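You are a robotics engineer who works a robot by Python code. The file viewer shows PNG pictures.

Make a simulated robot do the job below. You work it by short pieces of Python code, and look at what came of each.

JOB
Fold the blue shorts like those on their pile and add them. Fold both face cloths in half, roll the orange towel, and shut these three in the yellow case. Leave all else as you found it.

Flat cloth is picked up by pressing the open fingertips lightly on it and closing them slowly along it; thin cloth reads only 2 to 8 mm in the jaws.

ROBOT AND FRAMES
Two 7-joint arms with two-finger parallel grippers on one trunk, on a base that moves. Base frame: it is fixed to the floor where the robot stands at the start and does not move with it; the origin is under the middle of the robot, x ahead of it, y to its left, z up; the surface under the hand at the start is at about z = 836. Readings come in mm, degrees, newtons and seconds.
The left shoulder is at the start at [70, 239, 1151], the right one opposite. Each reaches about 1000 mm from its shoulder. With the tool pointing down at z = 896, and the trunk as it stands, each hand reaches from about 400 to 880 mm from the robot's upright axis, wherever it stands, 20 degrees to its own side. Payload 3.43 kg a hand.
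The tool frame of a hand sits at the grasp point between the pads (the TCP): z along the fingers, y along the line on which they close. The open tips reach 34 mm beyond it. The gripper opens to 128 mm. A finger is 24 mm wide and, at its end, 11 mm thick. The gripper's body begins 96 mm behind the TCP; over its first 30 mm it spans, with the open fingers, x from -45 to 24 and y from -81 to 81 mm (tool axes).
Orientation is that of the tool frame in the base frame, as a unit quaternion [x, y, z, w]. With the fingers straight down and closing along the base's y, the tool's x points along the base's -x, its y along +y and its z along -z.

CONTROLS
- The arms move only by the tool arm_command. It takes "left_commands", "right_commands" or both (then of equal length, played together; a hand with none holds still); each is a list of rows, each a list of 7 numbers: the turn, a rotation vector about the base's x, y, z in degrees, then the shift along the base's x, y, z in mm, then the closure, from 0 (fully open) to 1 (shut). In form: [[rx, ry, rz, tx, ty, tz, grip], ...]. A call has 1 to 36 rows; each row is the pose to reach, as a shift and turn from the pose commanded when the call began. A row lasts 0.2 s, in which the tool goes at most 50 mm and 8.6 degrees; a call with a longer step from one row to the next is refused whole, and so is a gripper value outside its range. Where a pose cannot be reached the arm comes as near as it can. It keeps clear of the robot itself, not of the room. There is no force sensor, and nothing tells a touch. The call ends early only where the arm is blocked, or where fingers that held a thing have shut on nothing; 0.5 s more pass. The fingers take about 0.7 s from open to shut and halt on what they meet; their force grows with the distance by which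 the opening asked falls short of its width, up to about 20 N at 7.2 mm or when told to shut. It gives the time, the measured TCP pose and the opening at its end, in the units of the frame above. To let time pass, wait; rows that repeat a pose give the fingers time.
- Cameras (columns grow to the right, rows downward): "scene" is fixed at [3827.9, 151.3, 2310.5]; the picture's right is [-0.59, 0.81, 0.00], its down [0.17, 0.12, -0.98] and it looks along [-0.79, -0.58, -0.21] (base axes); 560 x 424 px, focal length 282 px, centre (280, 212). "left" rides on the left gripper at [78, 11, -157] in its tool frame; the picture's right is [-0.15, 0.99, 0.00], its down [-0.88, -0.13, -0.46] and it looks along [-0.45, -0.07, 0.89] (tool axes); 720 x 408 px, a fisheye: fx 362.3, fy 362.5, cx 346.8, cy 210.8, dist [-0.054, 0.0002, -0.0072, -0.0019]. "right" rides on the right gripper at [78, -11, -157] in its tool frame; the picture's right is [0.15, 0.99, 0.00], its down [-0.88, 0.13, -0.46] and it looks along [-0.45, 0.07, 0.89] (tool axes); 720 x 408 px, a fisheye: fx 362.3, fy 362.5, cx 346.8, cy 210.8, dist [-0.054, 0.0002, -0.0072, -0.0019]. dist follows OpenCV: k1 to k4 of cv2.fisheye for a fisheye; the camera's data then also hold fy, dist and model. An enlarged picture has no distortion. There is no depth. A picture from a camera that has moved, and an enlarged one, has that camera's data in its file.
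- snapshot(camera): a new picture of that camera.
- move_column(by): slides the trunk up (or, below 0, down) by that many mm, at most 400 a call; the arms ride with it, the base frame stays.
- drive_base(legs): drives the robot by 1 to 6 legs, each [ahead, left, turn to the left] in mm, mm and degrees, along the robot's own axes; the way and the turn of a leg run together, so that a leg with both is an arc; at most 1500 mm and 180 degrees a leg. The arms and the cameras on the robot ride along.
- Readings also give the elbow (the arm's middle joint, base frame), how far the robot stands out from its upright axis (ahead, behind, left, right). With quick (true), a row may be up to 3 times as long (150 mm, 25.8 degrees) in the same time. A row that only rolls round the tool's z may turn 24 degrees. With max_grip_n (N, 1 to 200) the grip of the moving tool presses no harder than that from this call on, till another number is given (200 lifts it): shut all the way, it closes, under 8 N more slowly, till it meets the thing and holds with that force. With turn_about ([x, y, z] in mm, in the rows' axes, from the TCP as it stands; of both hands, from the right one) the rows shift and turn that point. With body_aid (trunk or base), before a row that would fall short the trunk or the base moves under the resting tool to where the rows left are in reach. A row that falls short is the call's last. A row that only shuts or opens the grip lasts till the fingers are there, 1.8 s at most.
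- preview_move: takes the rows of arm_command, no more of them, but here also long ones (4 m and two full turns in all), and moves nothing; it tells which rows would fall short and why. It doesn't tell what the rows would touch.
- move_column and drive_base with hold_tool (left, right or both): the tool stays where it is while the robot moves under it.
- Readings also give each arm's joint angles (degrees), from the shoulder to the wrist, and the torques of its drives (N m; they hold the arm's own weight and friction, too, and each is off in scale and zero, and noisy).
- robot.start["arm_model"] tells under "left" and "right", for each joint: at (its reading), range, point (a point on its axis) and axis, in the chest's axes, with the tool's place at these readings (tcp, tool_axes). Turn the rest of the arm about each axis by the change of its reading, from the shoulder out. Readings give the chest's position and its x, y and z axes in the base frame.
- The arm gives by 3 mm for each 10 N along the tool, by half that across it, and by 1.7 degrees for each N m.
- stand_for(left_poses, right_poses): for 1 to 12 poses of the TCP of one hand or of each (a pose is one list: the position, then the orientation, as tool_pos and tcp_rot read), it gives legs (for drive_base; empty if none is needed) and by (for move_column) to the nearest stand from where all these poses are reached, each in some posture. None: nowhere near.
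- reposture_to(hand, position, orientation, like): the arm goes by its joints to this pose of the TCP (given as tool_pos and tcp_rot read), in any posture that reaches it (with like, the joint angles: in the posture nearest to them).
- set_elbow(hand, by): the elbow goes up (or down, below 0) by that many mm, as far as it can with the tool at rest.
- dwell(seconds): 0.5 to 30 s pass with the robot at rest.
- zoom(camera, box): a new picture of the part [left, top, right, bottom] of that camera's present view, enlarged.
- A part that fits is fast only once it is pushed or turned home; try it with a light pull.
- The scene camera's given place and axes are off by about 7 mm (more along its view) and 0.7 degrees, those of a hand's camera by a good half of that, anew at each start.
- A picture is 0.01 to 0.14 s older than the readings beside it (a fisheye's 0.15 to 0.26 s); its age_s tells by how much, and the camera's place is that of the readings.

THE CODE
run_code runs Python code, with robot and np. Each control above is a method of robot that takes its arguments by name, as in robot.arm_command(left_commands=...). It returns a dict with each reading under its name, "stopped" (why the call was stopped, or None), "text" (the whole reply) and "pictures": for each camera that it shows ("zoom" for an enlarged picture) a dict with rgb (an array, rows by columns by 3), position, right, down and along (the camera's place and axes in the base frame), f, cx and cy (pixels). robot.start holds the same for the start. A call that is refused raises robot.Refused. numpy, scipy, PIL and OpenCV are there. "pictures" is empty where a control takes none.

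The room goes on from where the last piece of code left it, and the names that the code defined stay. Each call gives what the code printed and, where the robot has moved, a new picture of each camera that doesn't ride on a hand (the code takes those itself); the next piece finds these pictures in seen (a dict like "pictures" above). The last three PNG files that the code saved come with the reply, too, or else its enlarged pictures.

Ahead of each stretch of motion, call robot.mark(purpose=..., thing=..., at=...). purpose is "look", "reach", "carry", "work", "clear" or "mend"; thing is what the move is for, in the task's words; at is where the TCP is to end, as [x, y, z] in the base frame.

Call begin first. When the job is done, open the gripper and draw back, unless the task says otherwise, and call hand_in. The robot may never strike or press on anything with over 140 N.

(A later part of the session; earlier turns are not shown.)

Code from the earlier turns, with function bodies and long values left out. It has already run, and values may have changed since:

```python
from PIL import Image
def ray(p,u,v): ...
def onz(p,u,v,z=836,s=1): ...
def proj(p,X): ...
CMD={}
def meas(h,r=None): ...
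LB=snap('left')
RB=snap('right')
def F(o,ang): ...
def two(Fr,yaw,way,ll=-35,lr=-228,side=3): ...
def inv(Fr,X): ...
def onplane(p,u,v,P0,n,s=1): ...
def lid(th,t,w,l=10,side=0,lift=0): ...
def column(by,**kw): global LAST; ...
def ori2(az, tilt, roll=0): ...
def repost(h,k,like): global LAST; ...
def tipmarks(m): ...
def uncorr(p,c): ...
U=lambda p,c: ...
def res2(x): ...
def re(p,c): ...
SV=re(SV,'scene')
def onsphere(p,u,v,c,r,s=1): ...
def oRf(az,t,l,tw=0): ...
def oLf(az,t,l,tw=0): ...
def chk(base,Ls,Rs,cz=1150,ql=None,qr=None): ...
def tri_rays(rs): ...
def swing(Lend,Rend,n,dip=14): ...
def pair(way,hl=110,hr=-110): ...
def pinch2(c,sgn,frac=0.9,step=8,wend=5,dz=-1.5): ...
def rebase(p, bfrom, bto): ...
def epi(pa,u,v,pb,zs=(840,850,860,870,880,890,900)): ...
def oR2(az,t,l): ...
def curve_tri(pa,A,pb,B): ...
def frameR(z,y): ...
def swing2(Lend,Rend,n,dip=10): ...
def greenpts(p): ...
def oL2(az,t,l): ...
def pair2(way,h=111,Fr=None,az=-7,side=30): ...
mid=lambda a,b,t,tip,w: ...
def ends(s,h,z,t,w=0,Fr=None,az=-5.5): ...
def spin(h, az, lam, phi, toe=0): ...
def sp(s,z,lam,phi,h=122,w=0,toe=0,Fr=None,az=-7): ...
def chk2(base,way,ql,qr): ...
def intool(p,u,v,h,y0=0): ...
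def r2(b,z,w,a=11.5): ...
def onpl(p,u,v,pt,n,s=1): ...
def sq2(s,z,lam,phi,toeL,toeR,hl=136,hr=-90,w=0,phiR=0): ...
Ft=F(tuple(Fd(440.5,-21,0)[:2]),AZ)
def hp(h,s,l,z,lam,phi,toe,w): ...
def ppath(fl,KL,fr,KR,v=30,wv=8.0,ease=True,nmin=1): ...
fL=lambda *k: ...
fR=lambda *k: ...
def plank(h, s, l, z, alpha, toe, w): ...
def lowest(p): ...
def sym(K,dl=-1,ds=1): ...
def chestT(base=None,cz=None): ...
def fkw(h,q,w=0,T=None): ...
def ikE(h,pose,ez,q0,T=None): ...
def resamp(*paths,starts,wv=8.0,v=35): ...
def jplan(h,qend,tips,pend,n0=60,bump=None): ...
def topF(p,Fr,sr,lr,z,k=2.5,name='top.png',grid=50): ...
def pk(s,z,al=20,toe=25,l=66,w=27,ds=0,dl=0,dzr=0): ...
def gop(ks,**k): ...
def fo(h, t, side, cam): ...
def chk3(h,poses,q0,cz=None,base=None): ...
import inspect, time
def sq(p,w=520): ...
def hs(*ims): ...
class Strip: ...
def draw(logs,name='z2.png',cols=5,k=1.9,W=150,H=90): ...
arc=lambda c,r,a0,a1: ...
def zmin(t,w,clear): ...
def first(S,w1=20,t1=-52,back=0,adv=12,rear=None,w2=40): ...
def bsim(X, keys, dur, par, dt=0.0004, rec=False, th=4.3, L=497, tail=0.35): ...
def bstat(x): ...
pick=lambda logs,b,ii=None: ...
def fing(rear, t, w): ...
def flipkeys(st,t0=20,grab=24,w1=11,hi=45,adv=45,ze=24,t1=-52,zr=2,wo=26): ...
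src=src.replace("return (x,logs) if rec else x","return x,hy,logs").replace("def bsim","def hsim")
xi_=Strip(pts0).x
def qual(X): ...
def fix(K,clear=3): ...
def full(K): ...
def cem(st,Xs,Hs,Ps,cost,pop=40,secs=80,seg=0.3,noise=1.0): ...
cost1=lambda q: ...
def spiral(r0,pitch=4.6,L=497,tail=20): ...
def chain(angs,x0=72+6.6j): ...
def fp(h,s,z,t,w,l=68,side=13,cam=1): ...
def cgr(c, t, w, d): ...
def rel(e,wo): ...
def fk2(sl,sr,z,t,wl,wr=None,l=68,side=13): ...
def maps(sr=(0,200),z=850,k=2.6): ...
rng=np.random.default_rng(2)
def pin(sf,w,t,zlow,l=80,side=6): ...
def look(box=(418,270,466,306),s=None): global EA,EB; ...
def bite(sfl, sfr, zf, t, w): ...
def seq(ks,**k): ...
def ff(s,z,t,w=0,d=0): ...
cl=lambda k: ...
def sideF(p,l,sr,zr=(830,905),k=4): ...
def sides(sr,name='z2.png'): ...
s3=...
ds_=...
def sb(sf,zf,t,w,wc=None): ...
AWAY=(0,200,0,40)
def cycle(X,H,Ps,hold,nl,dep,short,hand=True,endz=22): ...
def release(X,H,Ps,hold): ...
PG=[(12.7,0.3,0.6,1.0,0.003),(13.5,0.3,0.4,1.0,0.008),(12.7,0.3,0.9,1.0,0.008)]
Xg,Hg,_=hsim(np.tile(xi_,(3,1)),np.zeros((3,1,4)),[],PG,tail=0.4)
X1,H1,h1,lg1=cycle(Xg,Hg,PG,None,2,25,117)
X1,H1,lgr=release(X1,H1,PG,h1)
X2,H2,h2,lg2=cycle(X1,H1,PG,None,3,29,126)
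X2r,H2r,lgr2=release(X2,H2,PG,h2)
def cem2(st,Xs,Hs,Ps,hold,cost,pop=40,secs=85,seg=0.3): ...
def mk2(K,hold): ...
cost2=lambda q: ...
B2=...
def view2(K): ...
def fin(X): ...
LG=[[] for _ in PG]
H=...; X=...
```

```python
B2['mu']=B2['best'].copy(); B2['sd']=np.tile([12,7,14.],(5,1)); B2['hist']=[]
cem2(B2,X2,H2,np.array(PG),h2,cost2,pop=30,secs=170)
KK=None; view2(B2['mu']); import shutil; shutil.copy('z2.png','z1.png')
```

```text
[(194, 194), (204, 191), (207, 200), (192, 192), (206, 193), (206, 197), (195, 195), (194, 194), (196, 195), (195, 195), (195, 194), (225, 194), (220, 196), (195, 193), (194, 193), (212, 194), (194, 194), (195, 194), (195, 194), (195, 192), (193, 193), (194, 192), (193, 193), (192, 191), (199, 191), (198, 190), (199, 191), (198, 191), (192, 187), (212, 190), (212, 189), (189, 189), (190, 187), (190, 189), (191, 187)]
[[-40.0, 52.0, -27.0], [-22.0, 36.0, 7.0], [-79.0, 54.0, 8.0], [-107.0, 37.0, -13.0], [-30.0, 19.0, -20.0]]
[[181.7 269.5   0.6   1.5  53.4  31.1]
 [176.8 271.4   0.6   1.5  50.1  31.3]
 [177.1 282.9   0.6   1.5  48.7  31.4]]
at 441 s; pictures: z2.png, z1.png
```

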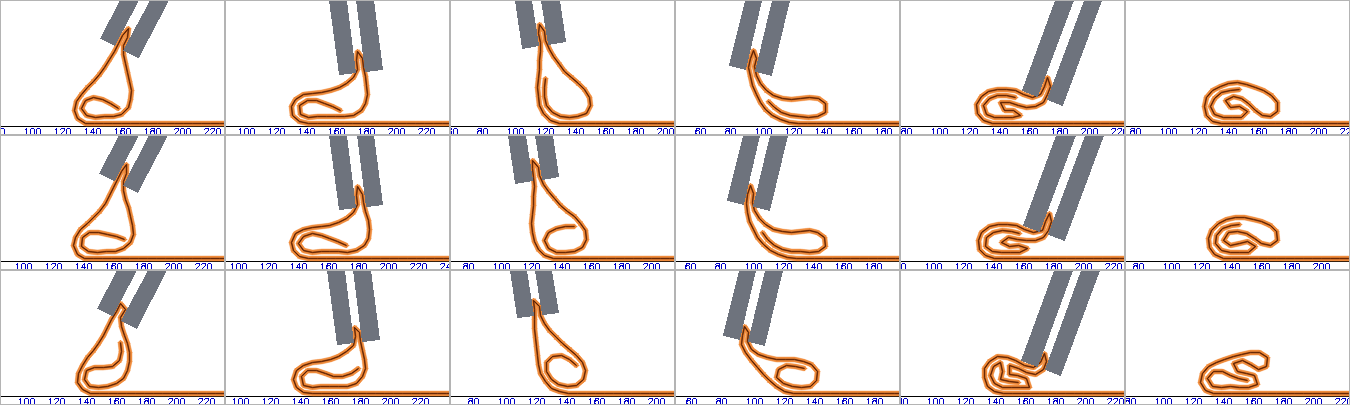

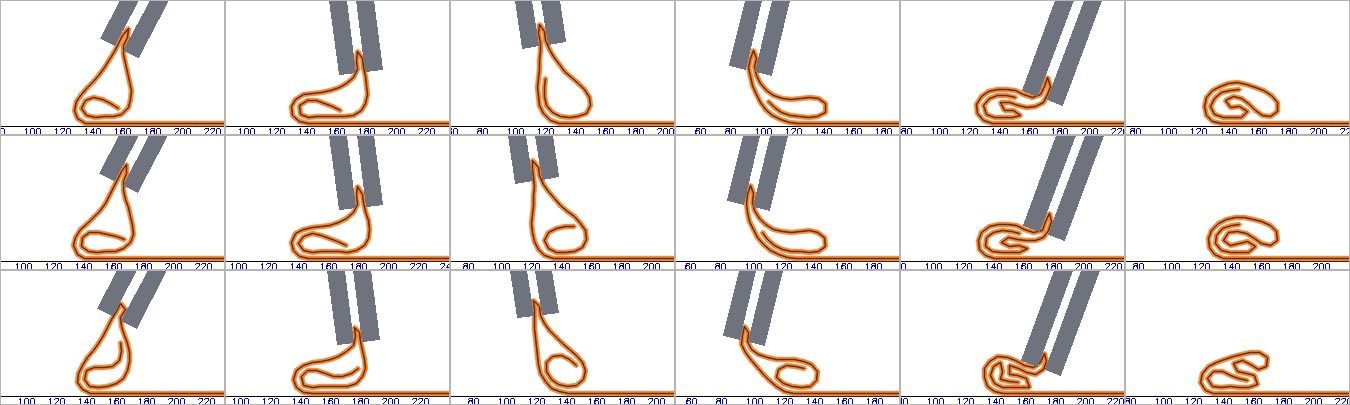

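```python
KK=mk2(np.tile(B2['mu'],(3,1,1)),np.array(h2)); X3,H3,_=gsim(X2,KK,[0.3]*(KK.shape[1]-1),PG,hs0=H2,tail=0.6)
def mk3(p,st):
    # p: depth fraction, t0, zrear, close shift, t1, z1, then 3 keys (ds from s0, z, t)
    s0,s1=st[:,0],st[:,1]; W=s1-s0; o=np.zeros(len(p)); t0=np.clip(p[:,1],-10,40); u=np.radians(t0); w0=np.clip((p[:,0]*W+4)/np.cos(u),15,120)
    zr=np.maximum(p[:,2],1.5)+11*np.maximum(np.sin(u),0); zr=np.maximum(zr,5.5-w0*np.sin(u)); g1=np.c_[s0-3+w0/2*np.cos(u),zr+w0/2*np.sin(u),t0,w0]; g0=g1+np.c_[-30*np.sin(u),45+o,o,o]
    t1=np.clip(p[:,4],-25,40); u1=np.radians(t1); g2=np.c_[g1[:,0]+p[:,3],np.maximum(p[:,5],3+23*np.abs(np.sin(u1))),t1,o]
    ks=[g0,g1,0.5*(g1+g2),g2]
    for k in range(3):
        t=np.clip(p[:,8+3*k],-52,30); ks.append(np.c_[s0+p[:,6+3*k],np.maximum(p[:,7+3*k],6+25*np.abs(np.sin(np.radians(t)))),t,o])
    e=ks[-1]; u=np.radians(e[:,2]); up=np.c_[-np.sin(u),np.cos(u),o,o]; r=e+np.c_[o,8*np.abs(np.sin(u)),o,42+o]; r2=r+36*up; ks+=[r,r2,r2+[0,50,0,0]]
    A_=np.stack(ks,1); return np.stack([A_,np.broadcast_to(np.array(AWAY,float),A_.shape)],2)
D3=[0.25,0.3,0.45,0.35,0.35,0.35,0.2,0.25,0.2]
def cem3(S,Xs,Hs,Ps,cost,pop=30,secs=100):
    t0=time.time(); V=len(Xs); st=bstat(Xs)
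    while time.time()-t0<secs:
        mu,sd=S['mu'],S['sd']; K=mu+sd*rng.standard_normal((pop,len(mu))); K[0]=mu; stt=np.tile(st,(pop,1)); stt[:,:2]+=np.tile(1.5*rng.standard_normal((V,1)),(pop,1))
        X,_,_=gsim(np.tile(Xs,(pop,1)),mk3(np.repeat(K,V,0),stt),D3,np.tile(Ps,(pop,1)),hs0=np.tile(Hs,(pop,1)),tail=0.5)
        J=cost(qual(X)).reshape(pop,V); J=0.7*J.mean(1)+0.3*J.max(1); o=np.argsort(J)[:pop//5]; w=np.log(len(o)+0.5)-np.log(np.arange(1,len(o)+1)); w/=w.sum()
        S['sd']=np.sqrt(0.8*sd**2+0.2*(((K[o]-mu)**2)*w[:,None]).sum(0)); S['mu']=(K[o]*w[:,None]).sum(0); S['best']=K[o[0]]; S['hist'].append((round(J[0]),round(J[o[0]])))
    print(S['hist'])
def view3(p,Xs,Hs,Ps,name='z2.png'):
    X,H,lg=gsim(Xs,mk3(np.tile(p,(len(Xs),1)),bstat(Xs)),D3,Ps,hs0=Hs,rec=True,tail=0.6); print(np.round(p,2).tolist()); print(qual(X).round(1)[:,[0,1,2,3,4,5]])
    draw2(sum([pick(lg,b,(0,2,3,4,5,9)) for b in range(len(Xs))],[]),cols=6,k=1.5,name=name); return X,H
cost3=lambda q: q[:,0]+0.3*q[:,1]+15*np.maximum(q[:,2]-0.7,0)+20*q[:,6]
new3=lambda: dict(mu=np.array([0.75,15,2,2,8,10, 38,28,-15, 62,34,-35, 85,26,-50.]),sd=np.array([0.25,10,2,6,10,4, 8,7,12, 10,7,10, 12,5,8.]),hist=[])
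C1=new3(); cem3(C1,X3,H3,np.array(PG),cost3,secs=170); X4,H4=view3(C1['mu'],X3,H3,PG)
```

```text
[(277, 258), (258, 258), (264, 260), (259, 259), (259, 258), (262, 256), (265, 258), (265, 258), (257, 257), (258, 257), (265, 258), (263, 255), (268, 253), (257, 253), (264, 255), (258, 254), (264, 255), (259, 256), (256, 256), (263, 259), (257, 254), (259, 254), (265, 258), (259, 256), (258, 255), (258, 251), (251, 251), (258, 251)]
[0.43, 9.67, -3.38, 7.24, -0.91, 11.81, 19.72, 22.3, -9.25, 46.91, 30.25, -37.21, 93.95, 23.53, -55.53]
[[185.6 222.    0.6   1.7  62.   32.1]
 [186.1 220.6   0.6   1.7  59.4  35.1]
 [189.7 249.    0.5   1.6  62.4  28.9]]
at 441 s; pictures: z2.png
```

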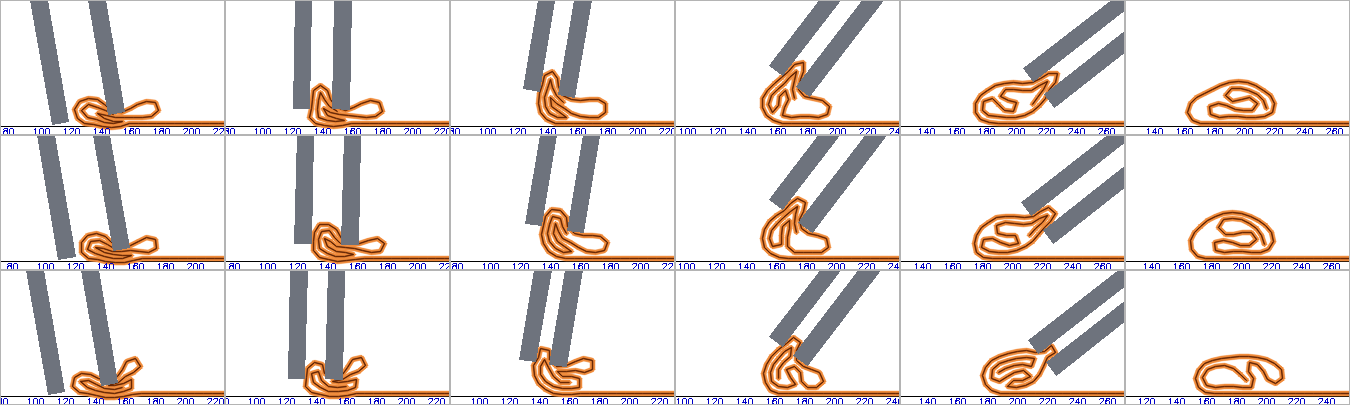

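```python
def plk(s,z,t,w=120):
    u=np.radians(t); return (s+(w/2+11)*np.cos(u),z+(w/2+11)*np.sin(u),t,w)
out=[]
for t,dz in ((80,4),(80,8),(85,5),(85,9),(85,13)):
    st=bstat(X3); KK=[]
    for s in st:
        c=0.5*(s[0]+s[1]); h=s[2]-dz; sl_=np.tan(np.radians(90-t))
        # tip height lowered so that the face stays at the roll's top
        KK.append([[plk(c+10,h+30,t),AWAY],[plk(c+10,h-10*sl_,t),AWAY],[plk(c+110,h+3-60*sl_,t),AWAY],[plk(c+210,h+6-110*sl_,t),AWAY],[plk(c+215,h+50,t),AWAY]])
    X,H,lg=gsim(X3,KK,[0.3,0.8,0.8,0.3],PG,hs0=H3,rec=True,tail=0.6); print(t,dz,qual(X).round(1)[:,[0,1,3,4,5]].tolist())
    out+=pick(lg,0,(1,2,4))+pick(lg,2,(1,2,4))
draw2(out,cols=6,k=1.5)
```

```text
80 4 [[182.6, 267.8, 1.5, 54.6, 30.3], [178.7, 267.1, 1.5, 52.0, 29.7], [176.5, 282.1, 1.5, 49.0, 30.7]]
80 8 [[206.2, 227.3, 1.5, 76.7, 22.5], [207.3, 208.9, 1.5, 78.8, 22.8], [181.8, 279.6, 1.6, 51.8, 33.9]]
85 5 [[182.6, 266.1, 1.5, 55.0, 30.1], [184.7, 254.8, 1.5, 57.6, 30.2], [186.3, 256.6, 1.9, 57.3, 31.8]]
85 9 [[206.6, 231.2, 1.5, 77.6, 22.3], [207.8, 219.5, 1.5, 77.6, 22.7], [178.2, 284.4, 1.5, 48.9, 31.9]]
85 13 [[183.4, 266.8, 1.5, 54.8, 31.2], [178.6, 266.7, 1.5, 52.0, 30.2], [178.4, 283.0, 1.5, 49.3, 32.1]]
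at 441 s; pictures: z2.png
```

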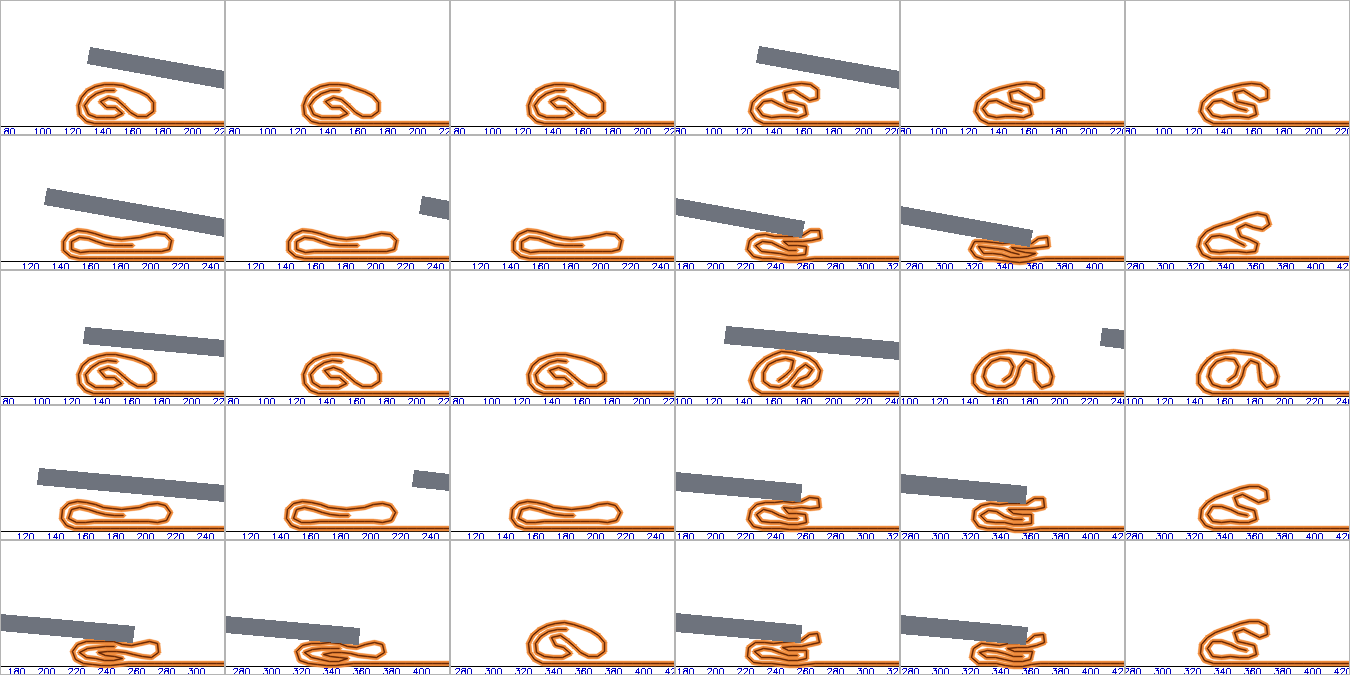

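```python
def mk4(p,st,hold,final=False):
    A_=mk3(p,st)[:,:,0]; n=len(p); o=np.zeros(n)
    seqA=[A_[:,0],A_[:,1],A_[:,2],A_[:,3],A_[:,3],A_[:,3],A_[:,4],A_[:,5],A_[:,6]]+([A_[:,7],A_[:,8],A_[:,9]] if final else [])
    if hold is None: Bq=[np.tile(AWAY,(n,1))]*len(seqA)
    else:
        h=np.array(hold,float); hc=h*[1,1,1,0]; u=np.radians(h[:,2]); up=np.c_[-np.sin(u),np.cos(u),o,o]; r=h+np.c_[o,4*np.abs(np.sin(u)),o,12+o]; r2=r+42*up; r3=r2+[0,90,0,0]
        Bq=[h,hc,hc,hc,r,r2]+[r3]*(len(seqA)-6)
    return np.stack([np.stack(seqA,1),np.stack(Bq,1)],2)
D4=[0.25,0.3,0.4,0.1,0.2,0.3,0.3,0.3]
def run4(p,Xs,Hs,Ps,hold,final=False,rec=False,jit=0):
    st=bstat(Xs); st[:,:2]+=jit
    return gsim(Xs,mk4(p,st,hold,final),D4+([0.2,0.25,0.2] if final else []),Ps,hs0=Hs,rec=rec,tail=0.6 if final else 0)
def cem4(S,Xs,Hs,Ps,hold,cost,pop=30,secs=100,final=False):
    t0=time.time(); V=len(Xs)
    while time.time()-t0<secs:
        mu,sd=S['mu'],S['sd']; K=mu+sd*rng.standard_normal((pop,len(mu))); K[0]=mu
        X,_,_=run4(np.repeat(K,V,0),np.tile(Xs,(pop,1)),np.tile(Hs,(pop,1)),np.tile(Ps,(pop,1)),None if hold is None else np.tile(hold,(pop,1)),final,jit=np.tile(1.5*rng.standard_normal((V,1)),(pop,1)))
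        J=cost(qual(X)).reshape(pop,V); J=0.7*J.mean(1)+0.3*J.max(1); o=np.argsort(J)[:pop//5]; w=np.log(len(o)+0.5)-np.log(np.arange(1,len(o)+1)); w/=w.sum()
        S['sd']=np.sqrt(0.8*sd**2+0.2*(((K[o]-mu)**2)*w[:,None]).sum(0)); S['mu']=(K[o]*w[:,None]).sum(0); S['best']=K[o[0]]; S['hist'].append((round(J[0]),round(J[o[0]])))
# hand-made whole-roll stroke, hand over hand
pw=np.array([1.06,8,2,0,14,11, 32,17,-10, 42,22,-32, 52,27,-52.])
X,H,hold=X3,H3,None; LG=[[] for _ in PG]
for c in range(7):
    X,H,lg=run4(np.tile(pw,(3,1)),X,H,PG,hold,rec=True); hold=lg[7][1][:,0]; print(c,qual(X).round(1)[:,[0,1,4,5]].tolist(),hold[:,3].round())
    for b in (0,2): LG[b]+=pick(lg,b,(2,7))
draw2(LG[0][:12]+LG[2][:12],cols=6,k=1.5)
```

```text
0 [[189.4, 244.2, 46.4, 51.5], [190.3, 239.8, 49.7, 51.6], [193.2, 255.1, 49.2, 52.2]] [19. 19. 16.]
1 [[208.5, 199.3, 58.7, 59.6], [208.7, 196.0, 59.7, 60.8], [211.9, 214.9, 62.2, 58.7]] [18. 19. 19.]
2 [[221.2, 164.5, 65.9, 66.8], [223.9, 157.0, 67.5, 68.0], [211.8, 189.2, 61.0, 61.7]] [16. 21. 23.]
3 [[206.3, 136.8, 62.9, 60.4], [242.5, 120.9, 75.6, 76.5], [207.4, 160.3, 60.4, 62.8]] [20. 18. 23.]
4 [[211.3, 106.8, 62.4, 67.9], [215.7, 95.8, 68.1, 65.6], [215.2, 135.1, 63.3, 65.4]] [21. 22. 24.]
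5 [[220.2, 64.7, 72.6, 68.0], [224.0, 61.2, 73.2, 70.7], [213.6, 105.8, 68.3, 63.6]] [26. 24. 27.]
6 [[229.8, 23.7, 78.1, 71.7], [230.6, 25.1, 76.9, 74.7], [218.4, 81.9, 71.2, 65.3]] [29. 24. 29.]
at 441 s; pictures: z2.png
```

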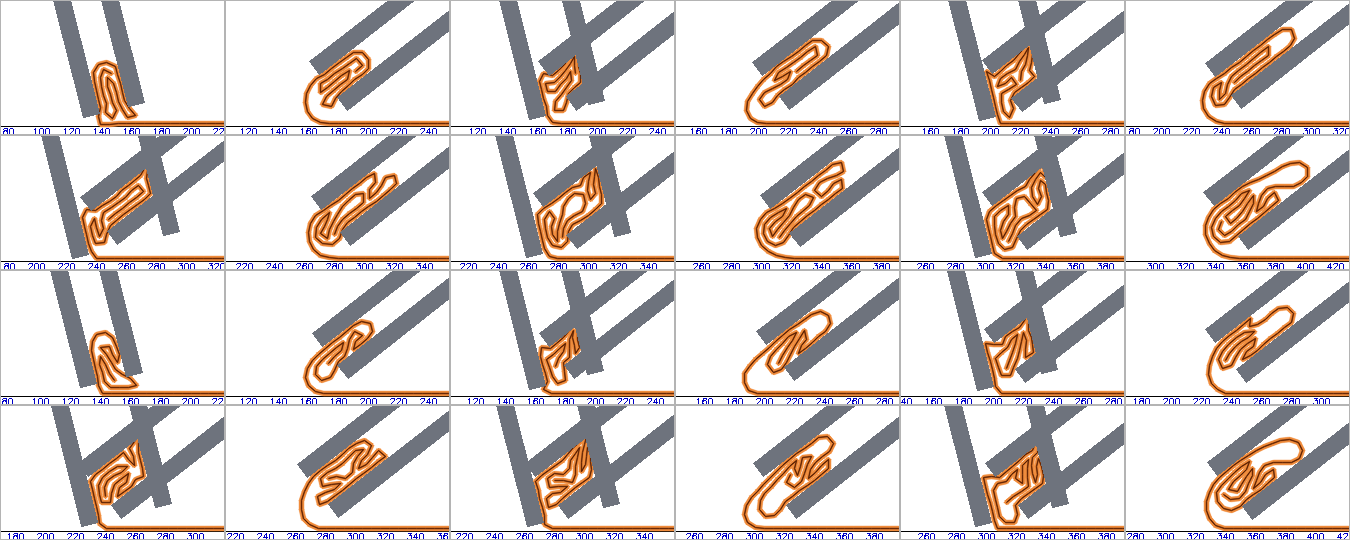

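```python
cost4=lambda q: q[:,0]+0.22*q[:,1]+15*np.maximum(q[:,2]-0.7,0)+20*q[:,6]
SEQ=[C1['mu']]; Xs_,Hs_=X4,H4; ST=[(X3,H3),(X4,H4)]
def nxt(secs=150,cost=cost4):
    Xs,Hs=ST[-1]; S=new3(); W=np.mean(np.diff(bstat(Xs)[:,:2])); S['mu']=np.array([0.5,14,1,5,0,13, 22,28,-10, 0.95*W,36,-33, 1.7*W,26,-50.]); S['sd']=np.array([0.18,8,2,5,8,4, 7,6,10, 9,6,10, 10,4,6.])
    cem3(S,Xs,Hs,np.array(PG),cost,secs=secs); X,H=view3(S['mu'],Xs,Hs,PG); SEQ.append(S['mu']); ST.append((X,H))
nxt()
```

```text
[(235, 230), (232, 231), (236, 226), (238, 227), (238, 228), (227, 227), (233, 225), (223, 223), (229, 227), (228, 224), (243, 224), (243, 225), (229, 225), (233, 223), (230, 225), (242, 223), (223, 223), (228, 223), (227, 222), (225, 222), (234, 221), (226, 225), (230, 224), (224, 221)]
[0.15, 19.9, 3.35, 1.64, 9.96, 3.84, 18.52, 31.63, -7.84, 96.25, 32.61, -32.81, 109.24, 26.3, -47.23]
[[183.1 185.3   0.6   2.   59.6  36.8]
 [182.6 174.9   0.6   2.   59.1  38.2]
 [177.4 200.7   0.7   2.   56.9  31.5]]
at 441 s; pictures: z2.png
```

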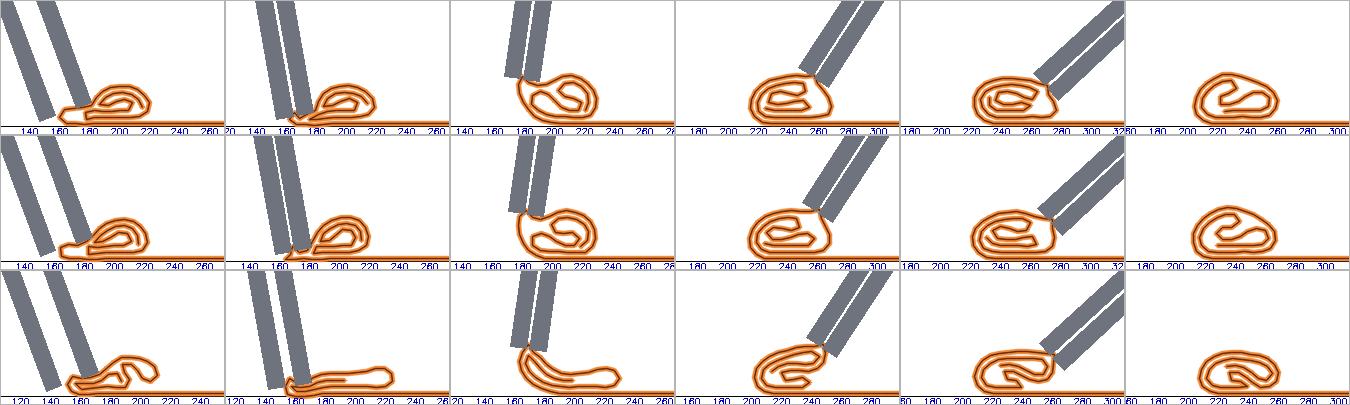

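```python
nxt()
```

```text
[(220, 210), (210, 209), (208, 208), (212, 207), (209, 207), (207, 207), (208, 208), (208, 205), (207, 207), (208, 207), (206, 206), (207, 206), (206, 205), (213, 206), (207, 205), (206, 205), (215, 207), (206, 206), (205, 205)]
[-0.22, 14.1, -1.66, 1.94, 15.1, 7.02, 9.43, 31.73, 14.64, 57.76, 41.13, -32.96, 108.44, 22.12, -52.73]
[[178.2 126.    0.6   2.6  61.6  36.3]
 [177.4 114.8   0.7   2.7  61.1  37.5]
 [170.9 147.6   0.5   3.   51.4  41.7]]
at 441 s; pictures: z2.png
```

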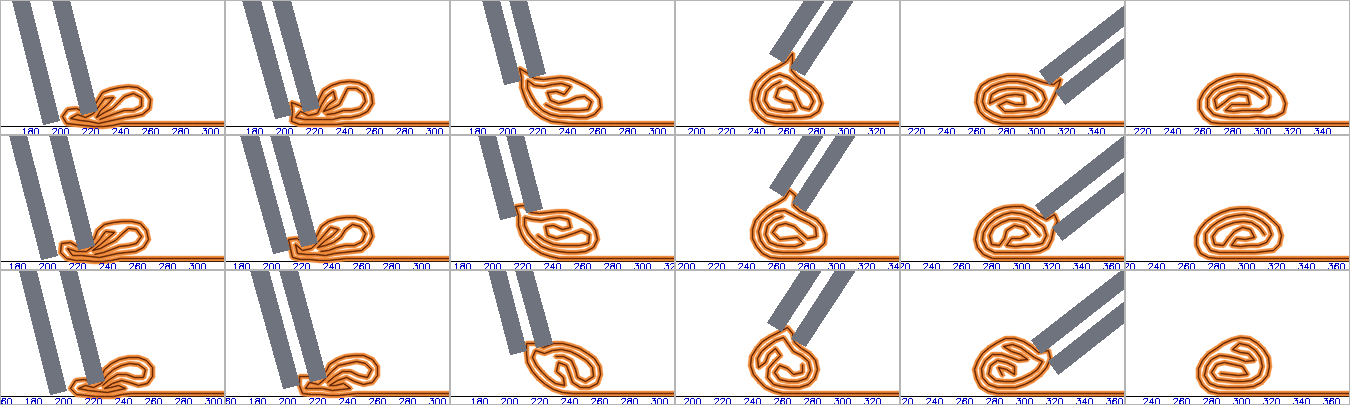

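```python
nxt()
```

```text
[(198, 195), (195, 195), (197, 195), (196, 196), (195, 194), (193, 193), (194, 194), (197, 193), (193, 191), (192, 192), (193, 191), (192, 191), (191, 191), (192, 191), (192, 192)]
[0.56, 12.0, -1.12, 12.85, -6.17, 13.83, 27.69, 34.98, 5.5, 67.79, 25.88, -65.18, 97.89, 22.38, -41.84]
[[173.2  88.8   0.7   3.1  57.6  41.4]
 [172.7  71.3   0.7   3.1  57.7  43.4]
 [167.8 116.2   0.6   3.4  50.6  42.5]]
at 441 s; pictures: z2.png
```

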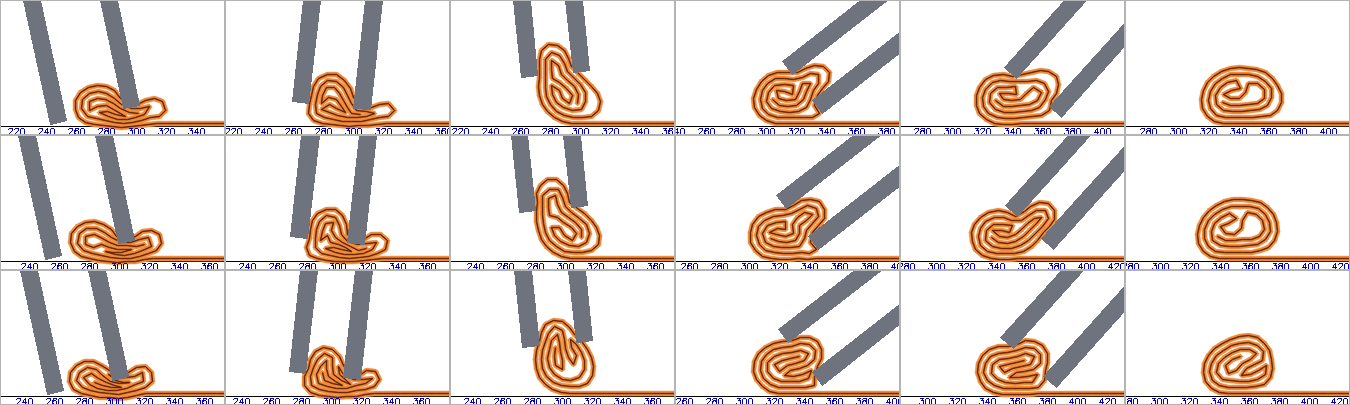

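```python
SEQ_A,ST_A=SEQ,ST
def nxt(secs=130,cost=cost4,mu=None,show=True):
    Xs,Hs=ST[-1]; S=new3(); W=np.mean(np.diff(bstat(Xs)[:,:2])); S['mu']=np.array([0.15,14,1,2,10,7, 12,30,5, 58,38,-28, 105,24,-48.]) if mu is None else np.array(mu,float); S['sd']=np.array([0.12,6,1.5,3,6,2, 7,6,10, 10,6,10, 10,4,6.])
    cem3(S,Xs,Hs,np.array(PG),cost,secs=secs); X,H=view3(S['mu'],Xs,Hs,PG); SEQ.append(S['mu']); ST.append((X,H))
SEQ=[]; ST=[(X2r,H2r)]
nxt(); shutil.copy('z2.png','z1.png'); nxt()
```

```text
[(248, 239), (240, 239), (240, 239), (245, 238), (240, 236), (246, 236), (239, 234), (239, 238), (251, 244), (234, 234), (236, 233), (237, 236), (234, 234), (237, 236), (238, 236), (234, 234), (245, 236), (235, 235), (237, 235), (235, 235), (244, 236)]
[0.03, 26.63, 0.58, 5.08, 9.38, 4.0, 22.05, 28.0, 3.82, 87.09, 47.44, -14.1, 143.06, 21.43, -41.82]
[[200.1 164.9   0.6   1.5  75.1  29.4]
 [201.6 160.1   0.6   1.5  76.2  31.1]
 [190.1 175.8   0.6   2.   67.4  32.8]]
[(218, 218), (231, 217), (226, 215), (216, 216), (218, 215), (216, 214), (231, 214), (232, 215), (225, 214), (217, 214), (215, 213), (226, 214), (226, 214), (226, 214), (214, 213), (225, 214), (225, 215)]
[0.17, 17.75, 3.09, 5.57, 8.62, 12.57, 20.06, 41.23, 21.4, 87.61, 42.65, -36.57, 128.34, 19.84, -41.56]
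[[191.6 107.2   0.6   2.5  71.5  37.5]
 [195.3  97.4   0.6   2.   75.8  33.8]
 [183.3 121.8   0.5   3.   63.3  40.1]]
at 441 s; pictures: z1.png, z2.png
```

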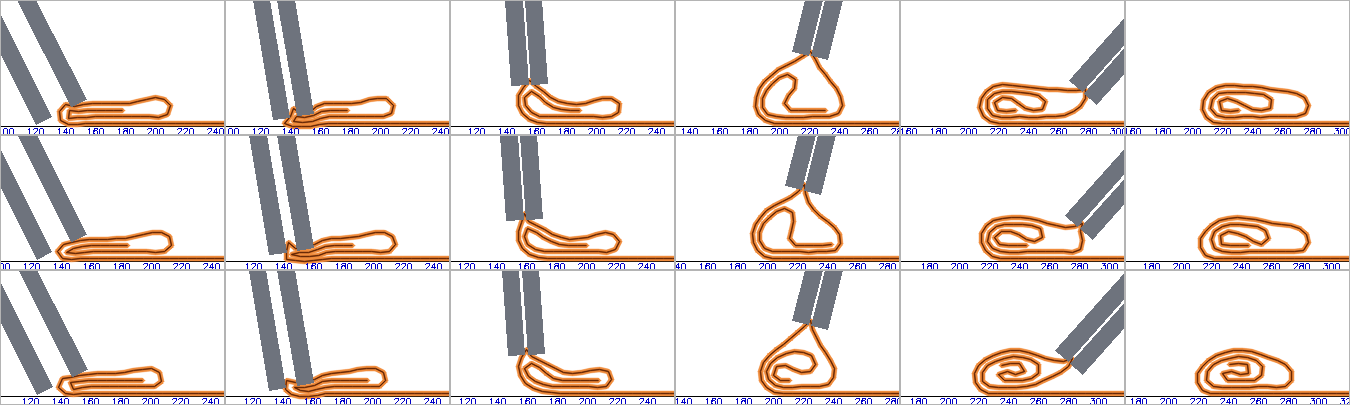

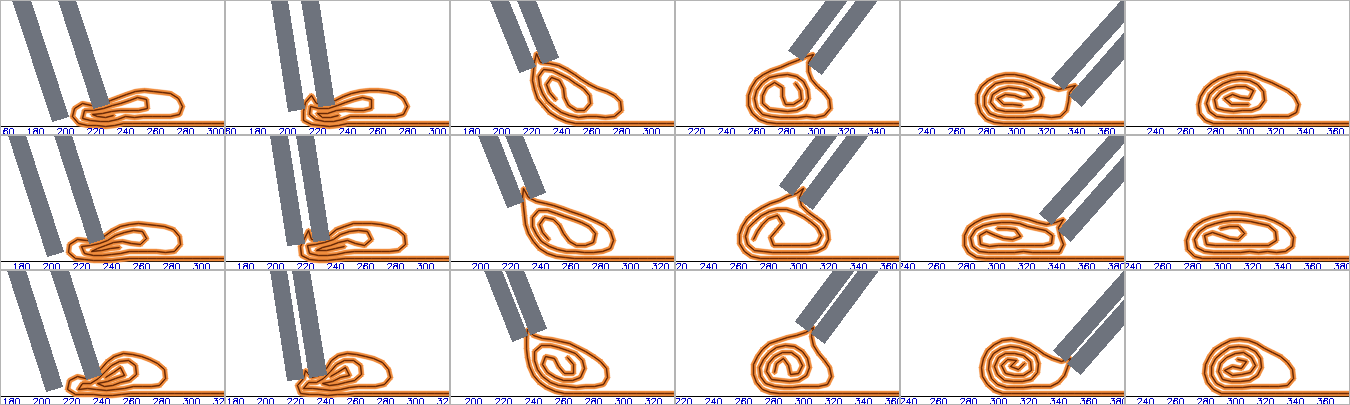

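```python
k=ff(62,903,12,30)
robot.mark(purpose='reach',thing='orange towel',at=k[0].p.round().tolist())
seq([ff(105,863,-45,16),ff(105,865,-45,20)],max_grip_n=200)
gop([ff(127,876,-43,24),ff(126,902,-27,28),k],v=30,wv=8)
look(s=85); maps((0,180))
```

```text
t 442.2 stopped None base [73.4, -10.2, -6.9]
  left tip [615.9 -19.7 863.5] err [ 0.1  0.4 -1.5] 0.2 w 20.2 q [83, 15, -112, 62, 136, -90, -44] elb [594.0, 247.0, 1190.0]
  right tip [ 610.  -163.7  863.7] err [ 0.2  0.3 -1.2] 0.3 w 19.8 q [75, 14, -93, 56, 117, -105, -47] elb [509.0, -381.0, 1141.0]
t 445.0 stopped None base [73.4, -10.2, -6.9]
  left tip [573.1 -18.4 901.9] err [ 0.5  0.1 -1. ] 0.5 w 28.2 q [106, 23, -125, 128, 67, -54, 26] elb [579.0, 309.0, 1343.0]
  right tip [ 566.4 -162.8  902.5] err [-0.4 -0.6 -0.4] 0.3 w 28.2 q [85, 37, -99, 128, 68, -74, -1] elb [443.0, -531.0, 1212.0]
at 445 s; pictures: scene, z1.png, z2.png, top.png
```

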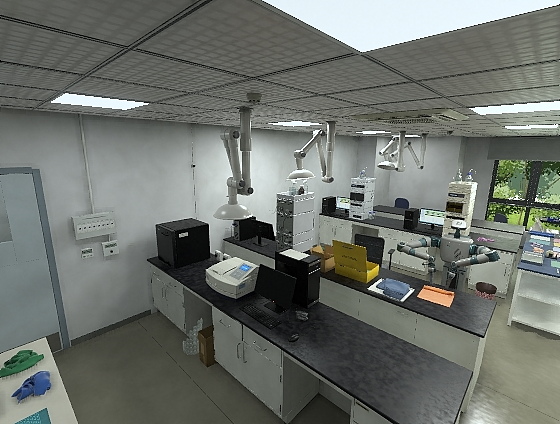

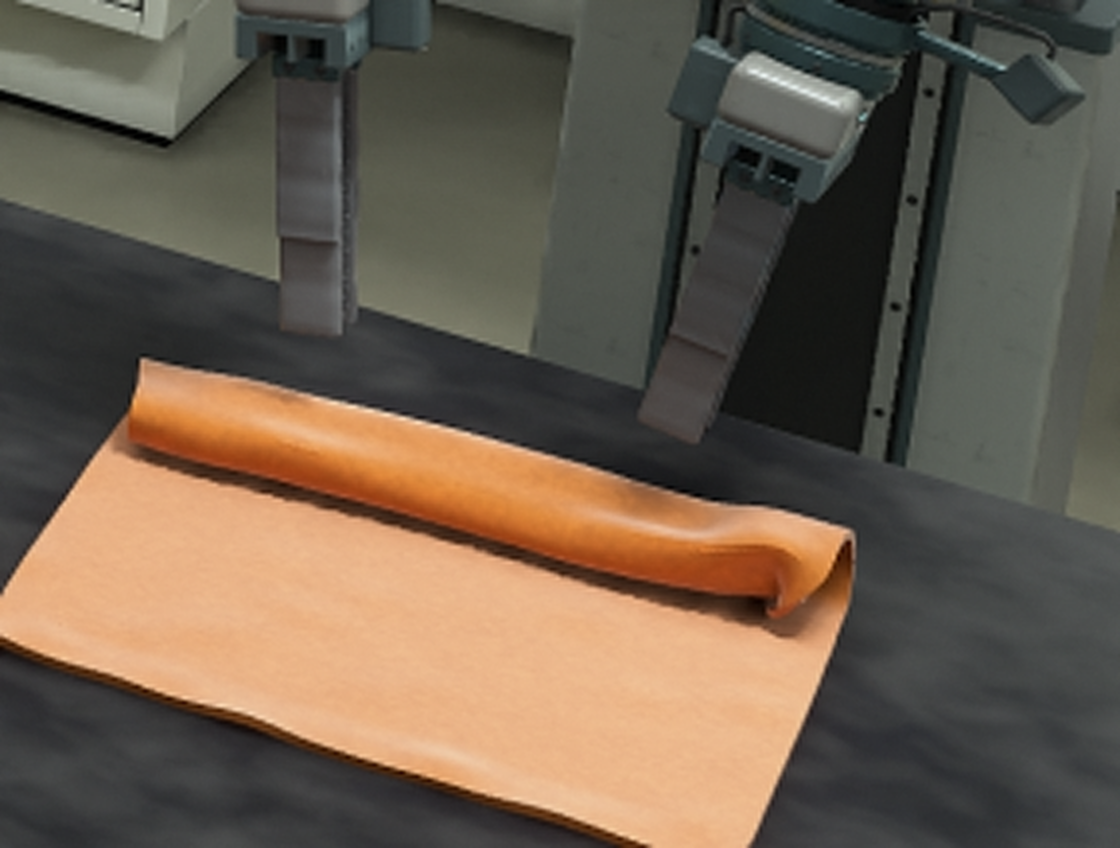

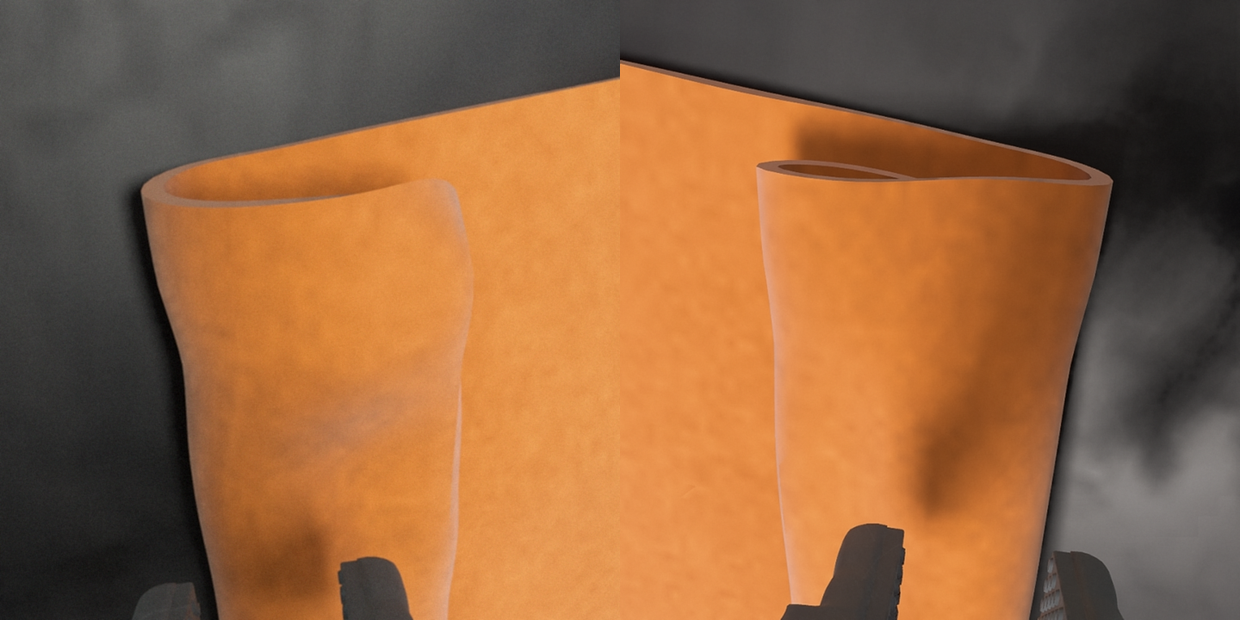

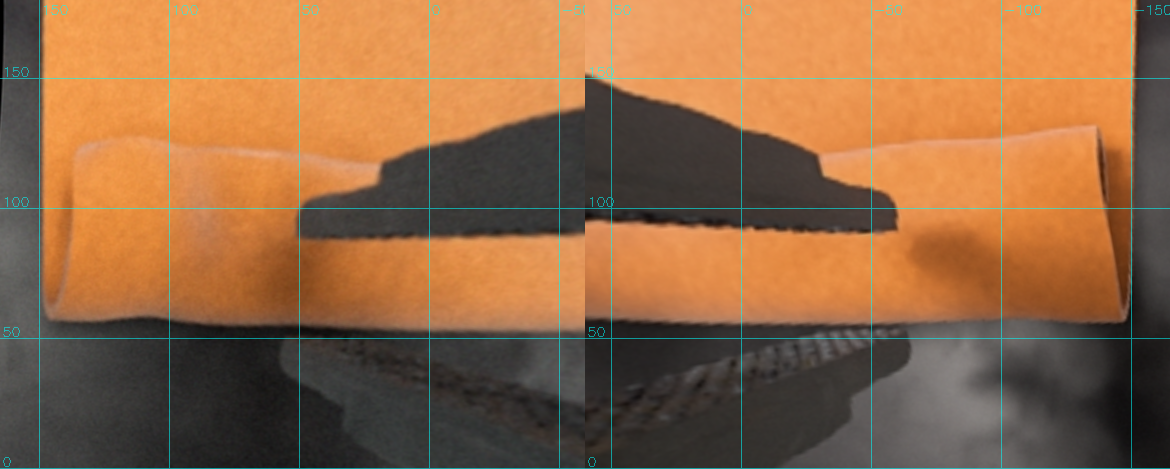

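```python
def hit_s(p,u,v,s):
    o,d=ray(p,u,v); O=Ft(s,0,0); n=Ft(1,0,0)-Ft(0,0,0); t=((O-o)@n)/(d@n); return inv(Ft,o+t*d)
print(proj(SV,CMD['left'].tip()+CMD['left'].R.apply([0,0,0]))*2, proj(SV,CMD['right'].tip())*2)
for h in ('left','right'):
    m=meas(h); print(h,[(proj(SV,m.tip()+m.R.apply([x,y*(m.w/2+11),0]))*2).round() for y in (-1,1) for x in (-12,12)])
for u,v in ((250,378),(400,413),(500,440),(650,487),(760,506)): print([hit_s(SV,u/2,v/2,s).tolist() for s in (62,72)])
for u,v in ((250,470),(400,503),(500,530),(650,578)): print('low',hit_s(SV,u/2,v/2,117).tolist())
for u,v in ((100,672),(400,778)): print('far',inv(Ft,onz(SV,u/2,v/2,838)))
Image.fromarray(np.hstack([topF(LB,Ft,(0,400),(-180,180),840,k=1.5),topF(RB,Ft,(0,400),(-180,180),840,k=1.5)])).save('z2.png')
```

```text
[669.2 421.6] [316.8  325.28]
left [array([648., 402.]), array([705., 426.]), array([631., 421.]), array([690., 446.])]
right [array([334., 338.]), array([276., 330.]), array([354., 321.]), array([297., 313.])]
[[62.0, -99.1, 868.1], [72.0, -97.6, 872.6]]
[[62.0, -36.4, 871.5], [72.0, -35.1, 875.9]]
[[62.0, 4.8, 871.9], [72.0, 5.9, 876.4]]
[[62.0, 65.6, 869.4], [72.0, 66.6, 873.9]]
[[62.0, 108.4, 874.9], [72.0, 109.2, 879.4]]
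low [117.0, -85.8, 848.1]
low [117.0, -24.2, 852.9]
low [117.0, 16.3, 853.7]
low [117.0, 76.3, 851.3]
far [340.  -99.9 838. ]
far [352.3  20.1 838. ]
at 445 s; pictures: z2.png
```

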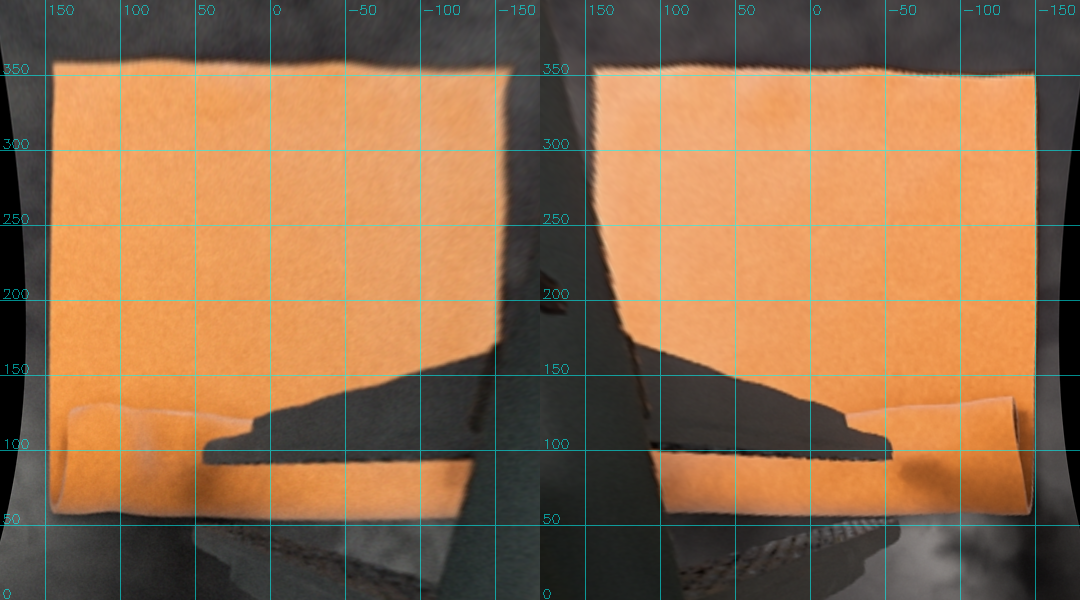

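```python
PQ=[(Lg,0.3,muc,1.0,hy) for Lg in (14,15.5,17) for muc in (0.5,0.9) for hy in (0.008,0.02,0.04)]
Xq,Hq,_=hsim(np.tile(xi_,(len(PQ),1)),np.zeros((len(PQ),1,4)),[],PQ,tail=0.4); q0=qual(Xq)
Xq,Hq,h,_=cycle(Xq,Hq,PQ,None,2,25,117); Xq,Hq,_=release(Xq,Hq,PQ,h); q1=qual(Xq)
Xq,Hq,h,_=cycle(Xq,Hq,PQ,None,3,29,126); Xq,Hq,lr=release(Xq,Hq,PQ,h); q2=qual(Xq)
for p,a,b,c in zip(PQ,q0,q1,q2): print(p,a[[4,5]].round(),b[[1,4,5]].round(),c[[0,1,3,4,5]].round(1))
draw2(sum([pick(lr,b,(3,)) for b in range(len(PQ))],[]),cols=6,k=1.5)
```

```text
(14, 0.3, 0.5, 1.0, 0.008) [61. 23.] [295.  73.  21.] [206.8 232.4   1.5  76.5  23.3]
(14, 0.3, 0.5, 1.0, 0.02) [61. 23.] [293.  71.  22.] [202.7 231.8   1.5  74.3  23.8]
(14, 0.3, 0.5, 1.0, 0.04) [60. 23.] [281.  68.  29.] [209.1 213.    1.5  78.9  24. ]
(14, 0.3, 0.9, 1.0, 0.008) [61. 23.] [299.  71.  21.] [200.8 241.9   1.5  71.9  23.4]
(14, 0.3, 0.9, 1.0, 0.02) [61. 23.] [296.  71.  22.] [203.8 232.1   1.5  75.   23.7]
(14, 0.3, 0.9, 1.0, 0.04) [60. 23.] [280.  68.  29.] [210.2 213.4   1.5  79.4  24.3]
(15.5, 0.3, 0.5, 1.0, 0.008) [60. 25.] [293.  73.  23.] [207.4 228.3   1.5  75.6  25.3]
(15.5, 0.3, 0.5, 1.0, 0.02) [60. 24.] [288.  73.  25.] [205.2 225.9   1.5  75.1  25.2]
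(15.5, 0.3, 0.5, 1.0, 0.04) [60. 24.] [279.  67.  33.] [207.3 214.4   1.5  75.4  27.1]
(15.5, 0.3, 0.9, 1.0, 0.008) [60. 25.] [297.  71.  24.] [202.8 242.7   1.5  71.8  25.3]
(15.5, 0.3, 0.9, 1.0, 0.02) [60. 24.] [280.  68.  31.] [208.9 209.8   1.5  78.6  25.2]
(15.5, 0.3, 0.9, 1.0, 0.04) [60. 24.] [280.  67.  32.] [208.4 213.9   1.6  76.5  27.6]
(17, 0.3, 0.5, 1.0, 0.008) [58. 28.] [279.  76.  26.] [213.9 212.7   1.5  80.1  26.9]
(17, 0.3, 0.5, 1.0, 0.02) [59. 26.] [287.  72.  28.] [205.  226.5   1.6  72.4  28.7]
(17, 0.3, 0.5, 1.0, 0.04) [60. 25.] [288.  69.  31.] [204.2 227.3   1.5  72.   29. ]
(17, 0.3, 0.9, 1.0, 0.008) [58. 28.] [294.  71.  27.] [204.4 232.6   1.6  72.2  27.8]
(17, 0.3, 0.9, 1.0, 0.02) [59. 26.] [292.  70.  28.] [201.6 235.9   1.5  70.   28.6]
(17, 0.3, 0.9, 1.0, 0.04) [60. 25.] [279.  65.  36.] [208.5 212.5   1.6  75.   29.6]
at 445 s; pictures: z2.png
```

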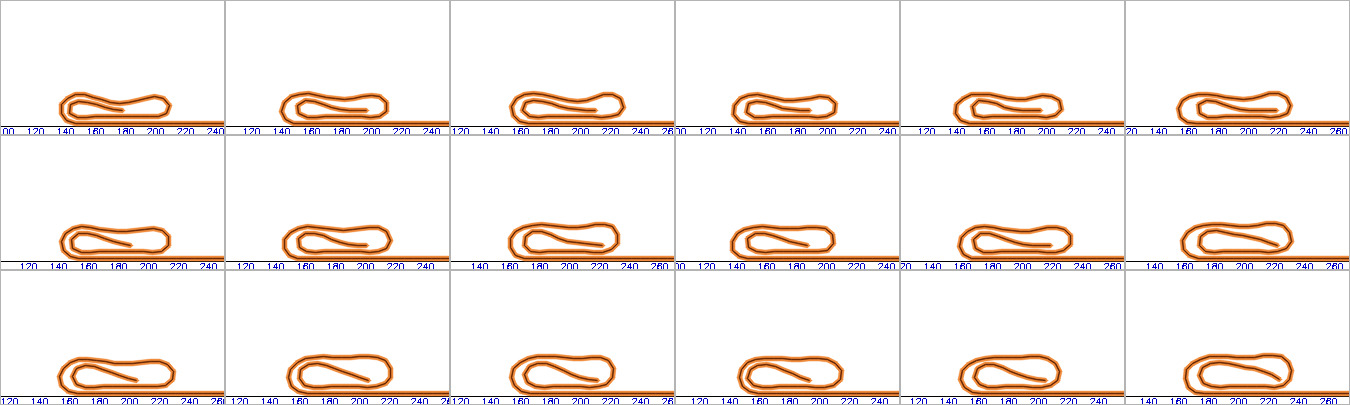

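```python
ii=[16,13,9]; PG=[PQ[i] for i in ii]; SEQ=[]; ST=[(Xq[ii],Hq[ii])]
_mk3=mk3
def mk3(p,st):
    p=p.copy(); p[:,0]=np.maximum(p[:,0],0.2); p[:,5]=np.maximum(p[:,5],9); return _mk3(p,st)
nxt(secs=200,mu=[0.22,18,2.5,5,6,12, 20,36,8, 80,46,-26, 132,21,-42],cost=lambda q: q[:,0]+0.2*q[:,1]+12*np.maximum(q[:,2]-0.3,0)+20*q[:,6])
```

```text
[(235, 233), (234, 233), (233, 232), (234, 234), (233, 232), (232, 231), (232, 232), (236, 233), (233, 231), (235, 233), (234, 232), (232, 231), (232, 232), (232, 232), (234, 232), (232, 232), (232, 232), (231, 231), (239, 232), (231, 231), (234, 232), (232, 232), (232, 231), (232, 232), (233, 231), (232, 231), (232, 231), (233, 232), (232, 232), (231, 231), (232, 231), (232, 231), (231, 231)]
[-0.07, 19.25, 1.16, 0.56, 1.43, -1.18, 18.74, 29.43, 3.85, 68.07, 59.34, -33.21, 129.2, 17.31, -39.6]
[[194.2 177.1   0.3   1.8  68.3  33.7]
 [197.3 161.8   0.3   1.8  71.3  33.6]
 [195.2 183.8   0.    2.   70.3  31.3]]
at 445 s; pictures: z2.png
```

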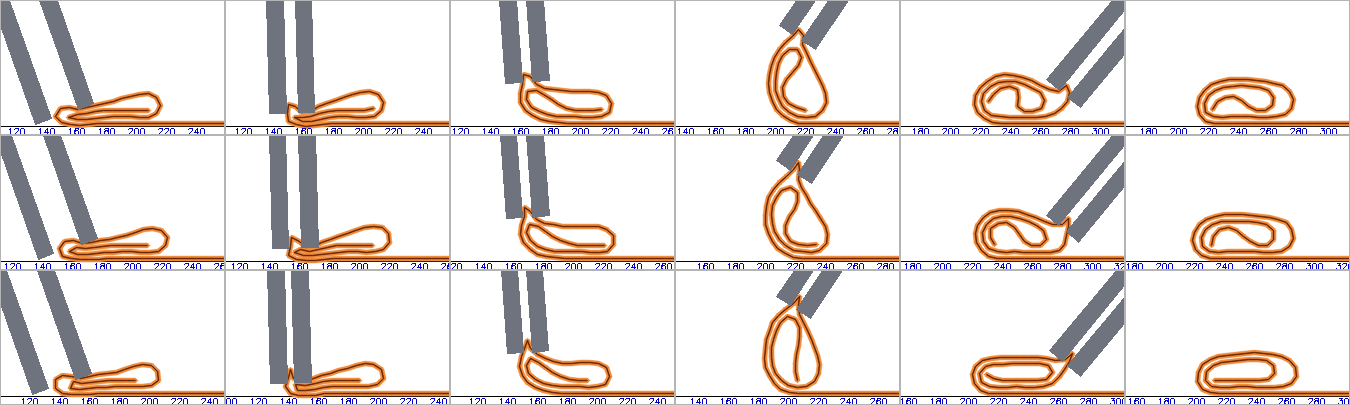

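```python
sl,sr=55+17,56+17
k1=bite(sl-4,sr-4,880,15,26); k2=bite(sl,sr,848.5,16,24)
robot.mark(purpose='reach',thing='orange towel',at=k2[0].p.round().tolist())
gop([k1,k2],v=20)
seq([bite(sl,sr,848.5,12,20),bite(sl,sr,848.5,7,16),bite(sl,sr,848.5,2,12),cl(bite(sl,sr,848.5,1,10))],max_grip_n=8)
look(s=85)
```

```text
t 446.4 stopped None base [73.4, -10.2, -6.9]
  left tip [571.1 -18.8 847.2] err [-0.2 -0.6  0.1] 0.0 w 23.4 q [98, 21, -127, 128, 52, -58, 34] elb [591.0, 294.0, 1290.0]
  right tip [ 565.2 -162.4  846.9] err [-1.2 -0.1 -0.2] 0.3 w 24.3 q [78, 36, -102, 128, 54, -72, 2] elb [436.0, -529.0, 1169.0]
t 447.9 stopped None base [73.4, -10.2, -6.9]
  left tip [577.2 -19.  850.7] err [-0.6 -0.3  0.4] 0.3 w 13.8 q [100, 23, -126, 117, 81, -48, 9] elb [586.0, 308.0, 1305.0]
  right tip [ 572.5 -162.9  850.5] err [-0.5 -0.5  0.2] 0.3 w 1.9 q [81, 34, -100, 115, 77, -71, -12] elb [450.0, -516.0, 1186.0]
at 448 s; pictures: scene, z3.png, z1.png, z2.png
```

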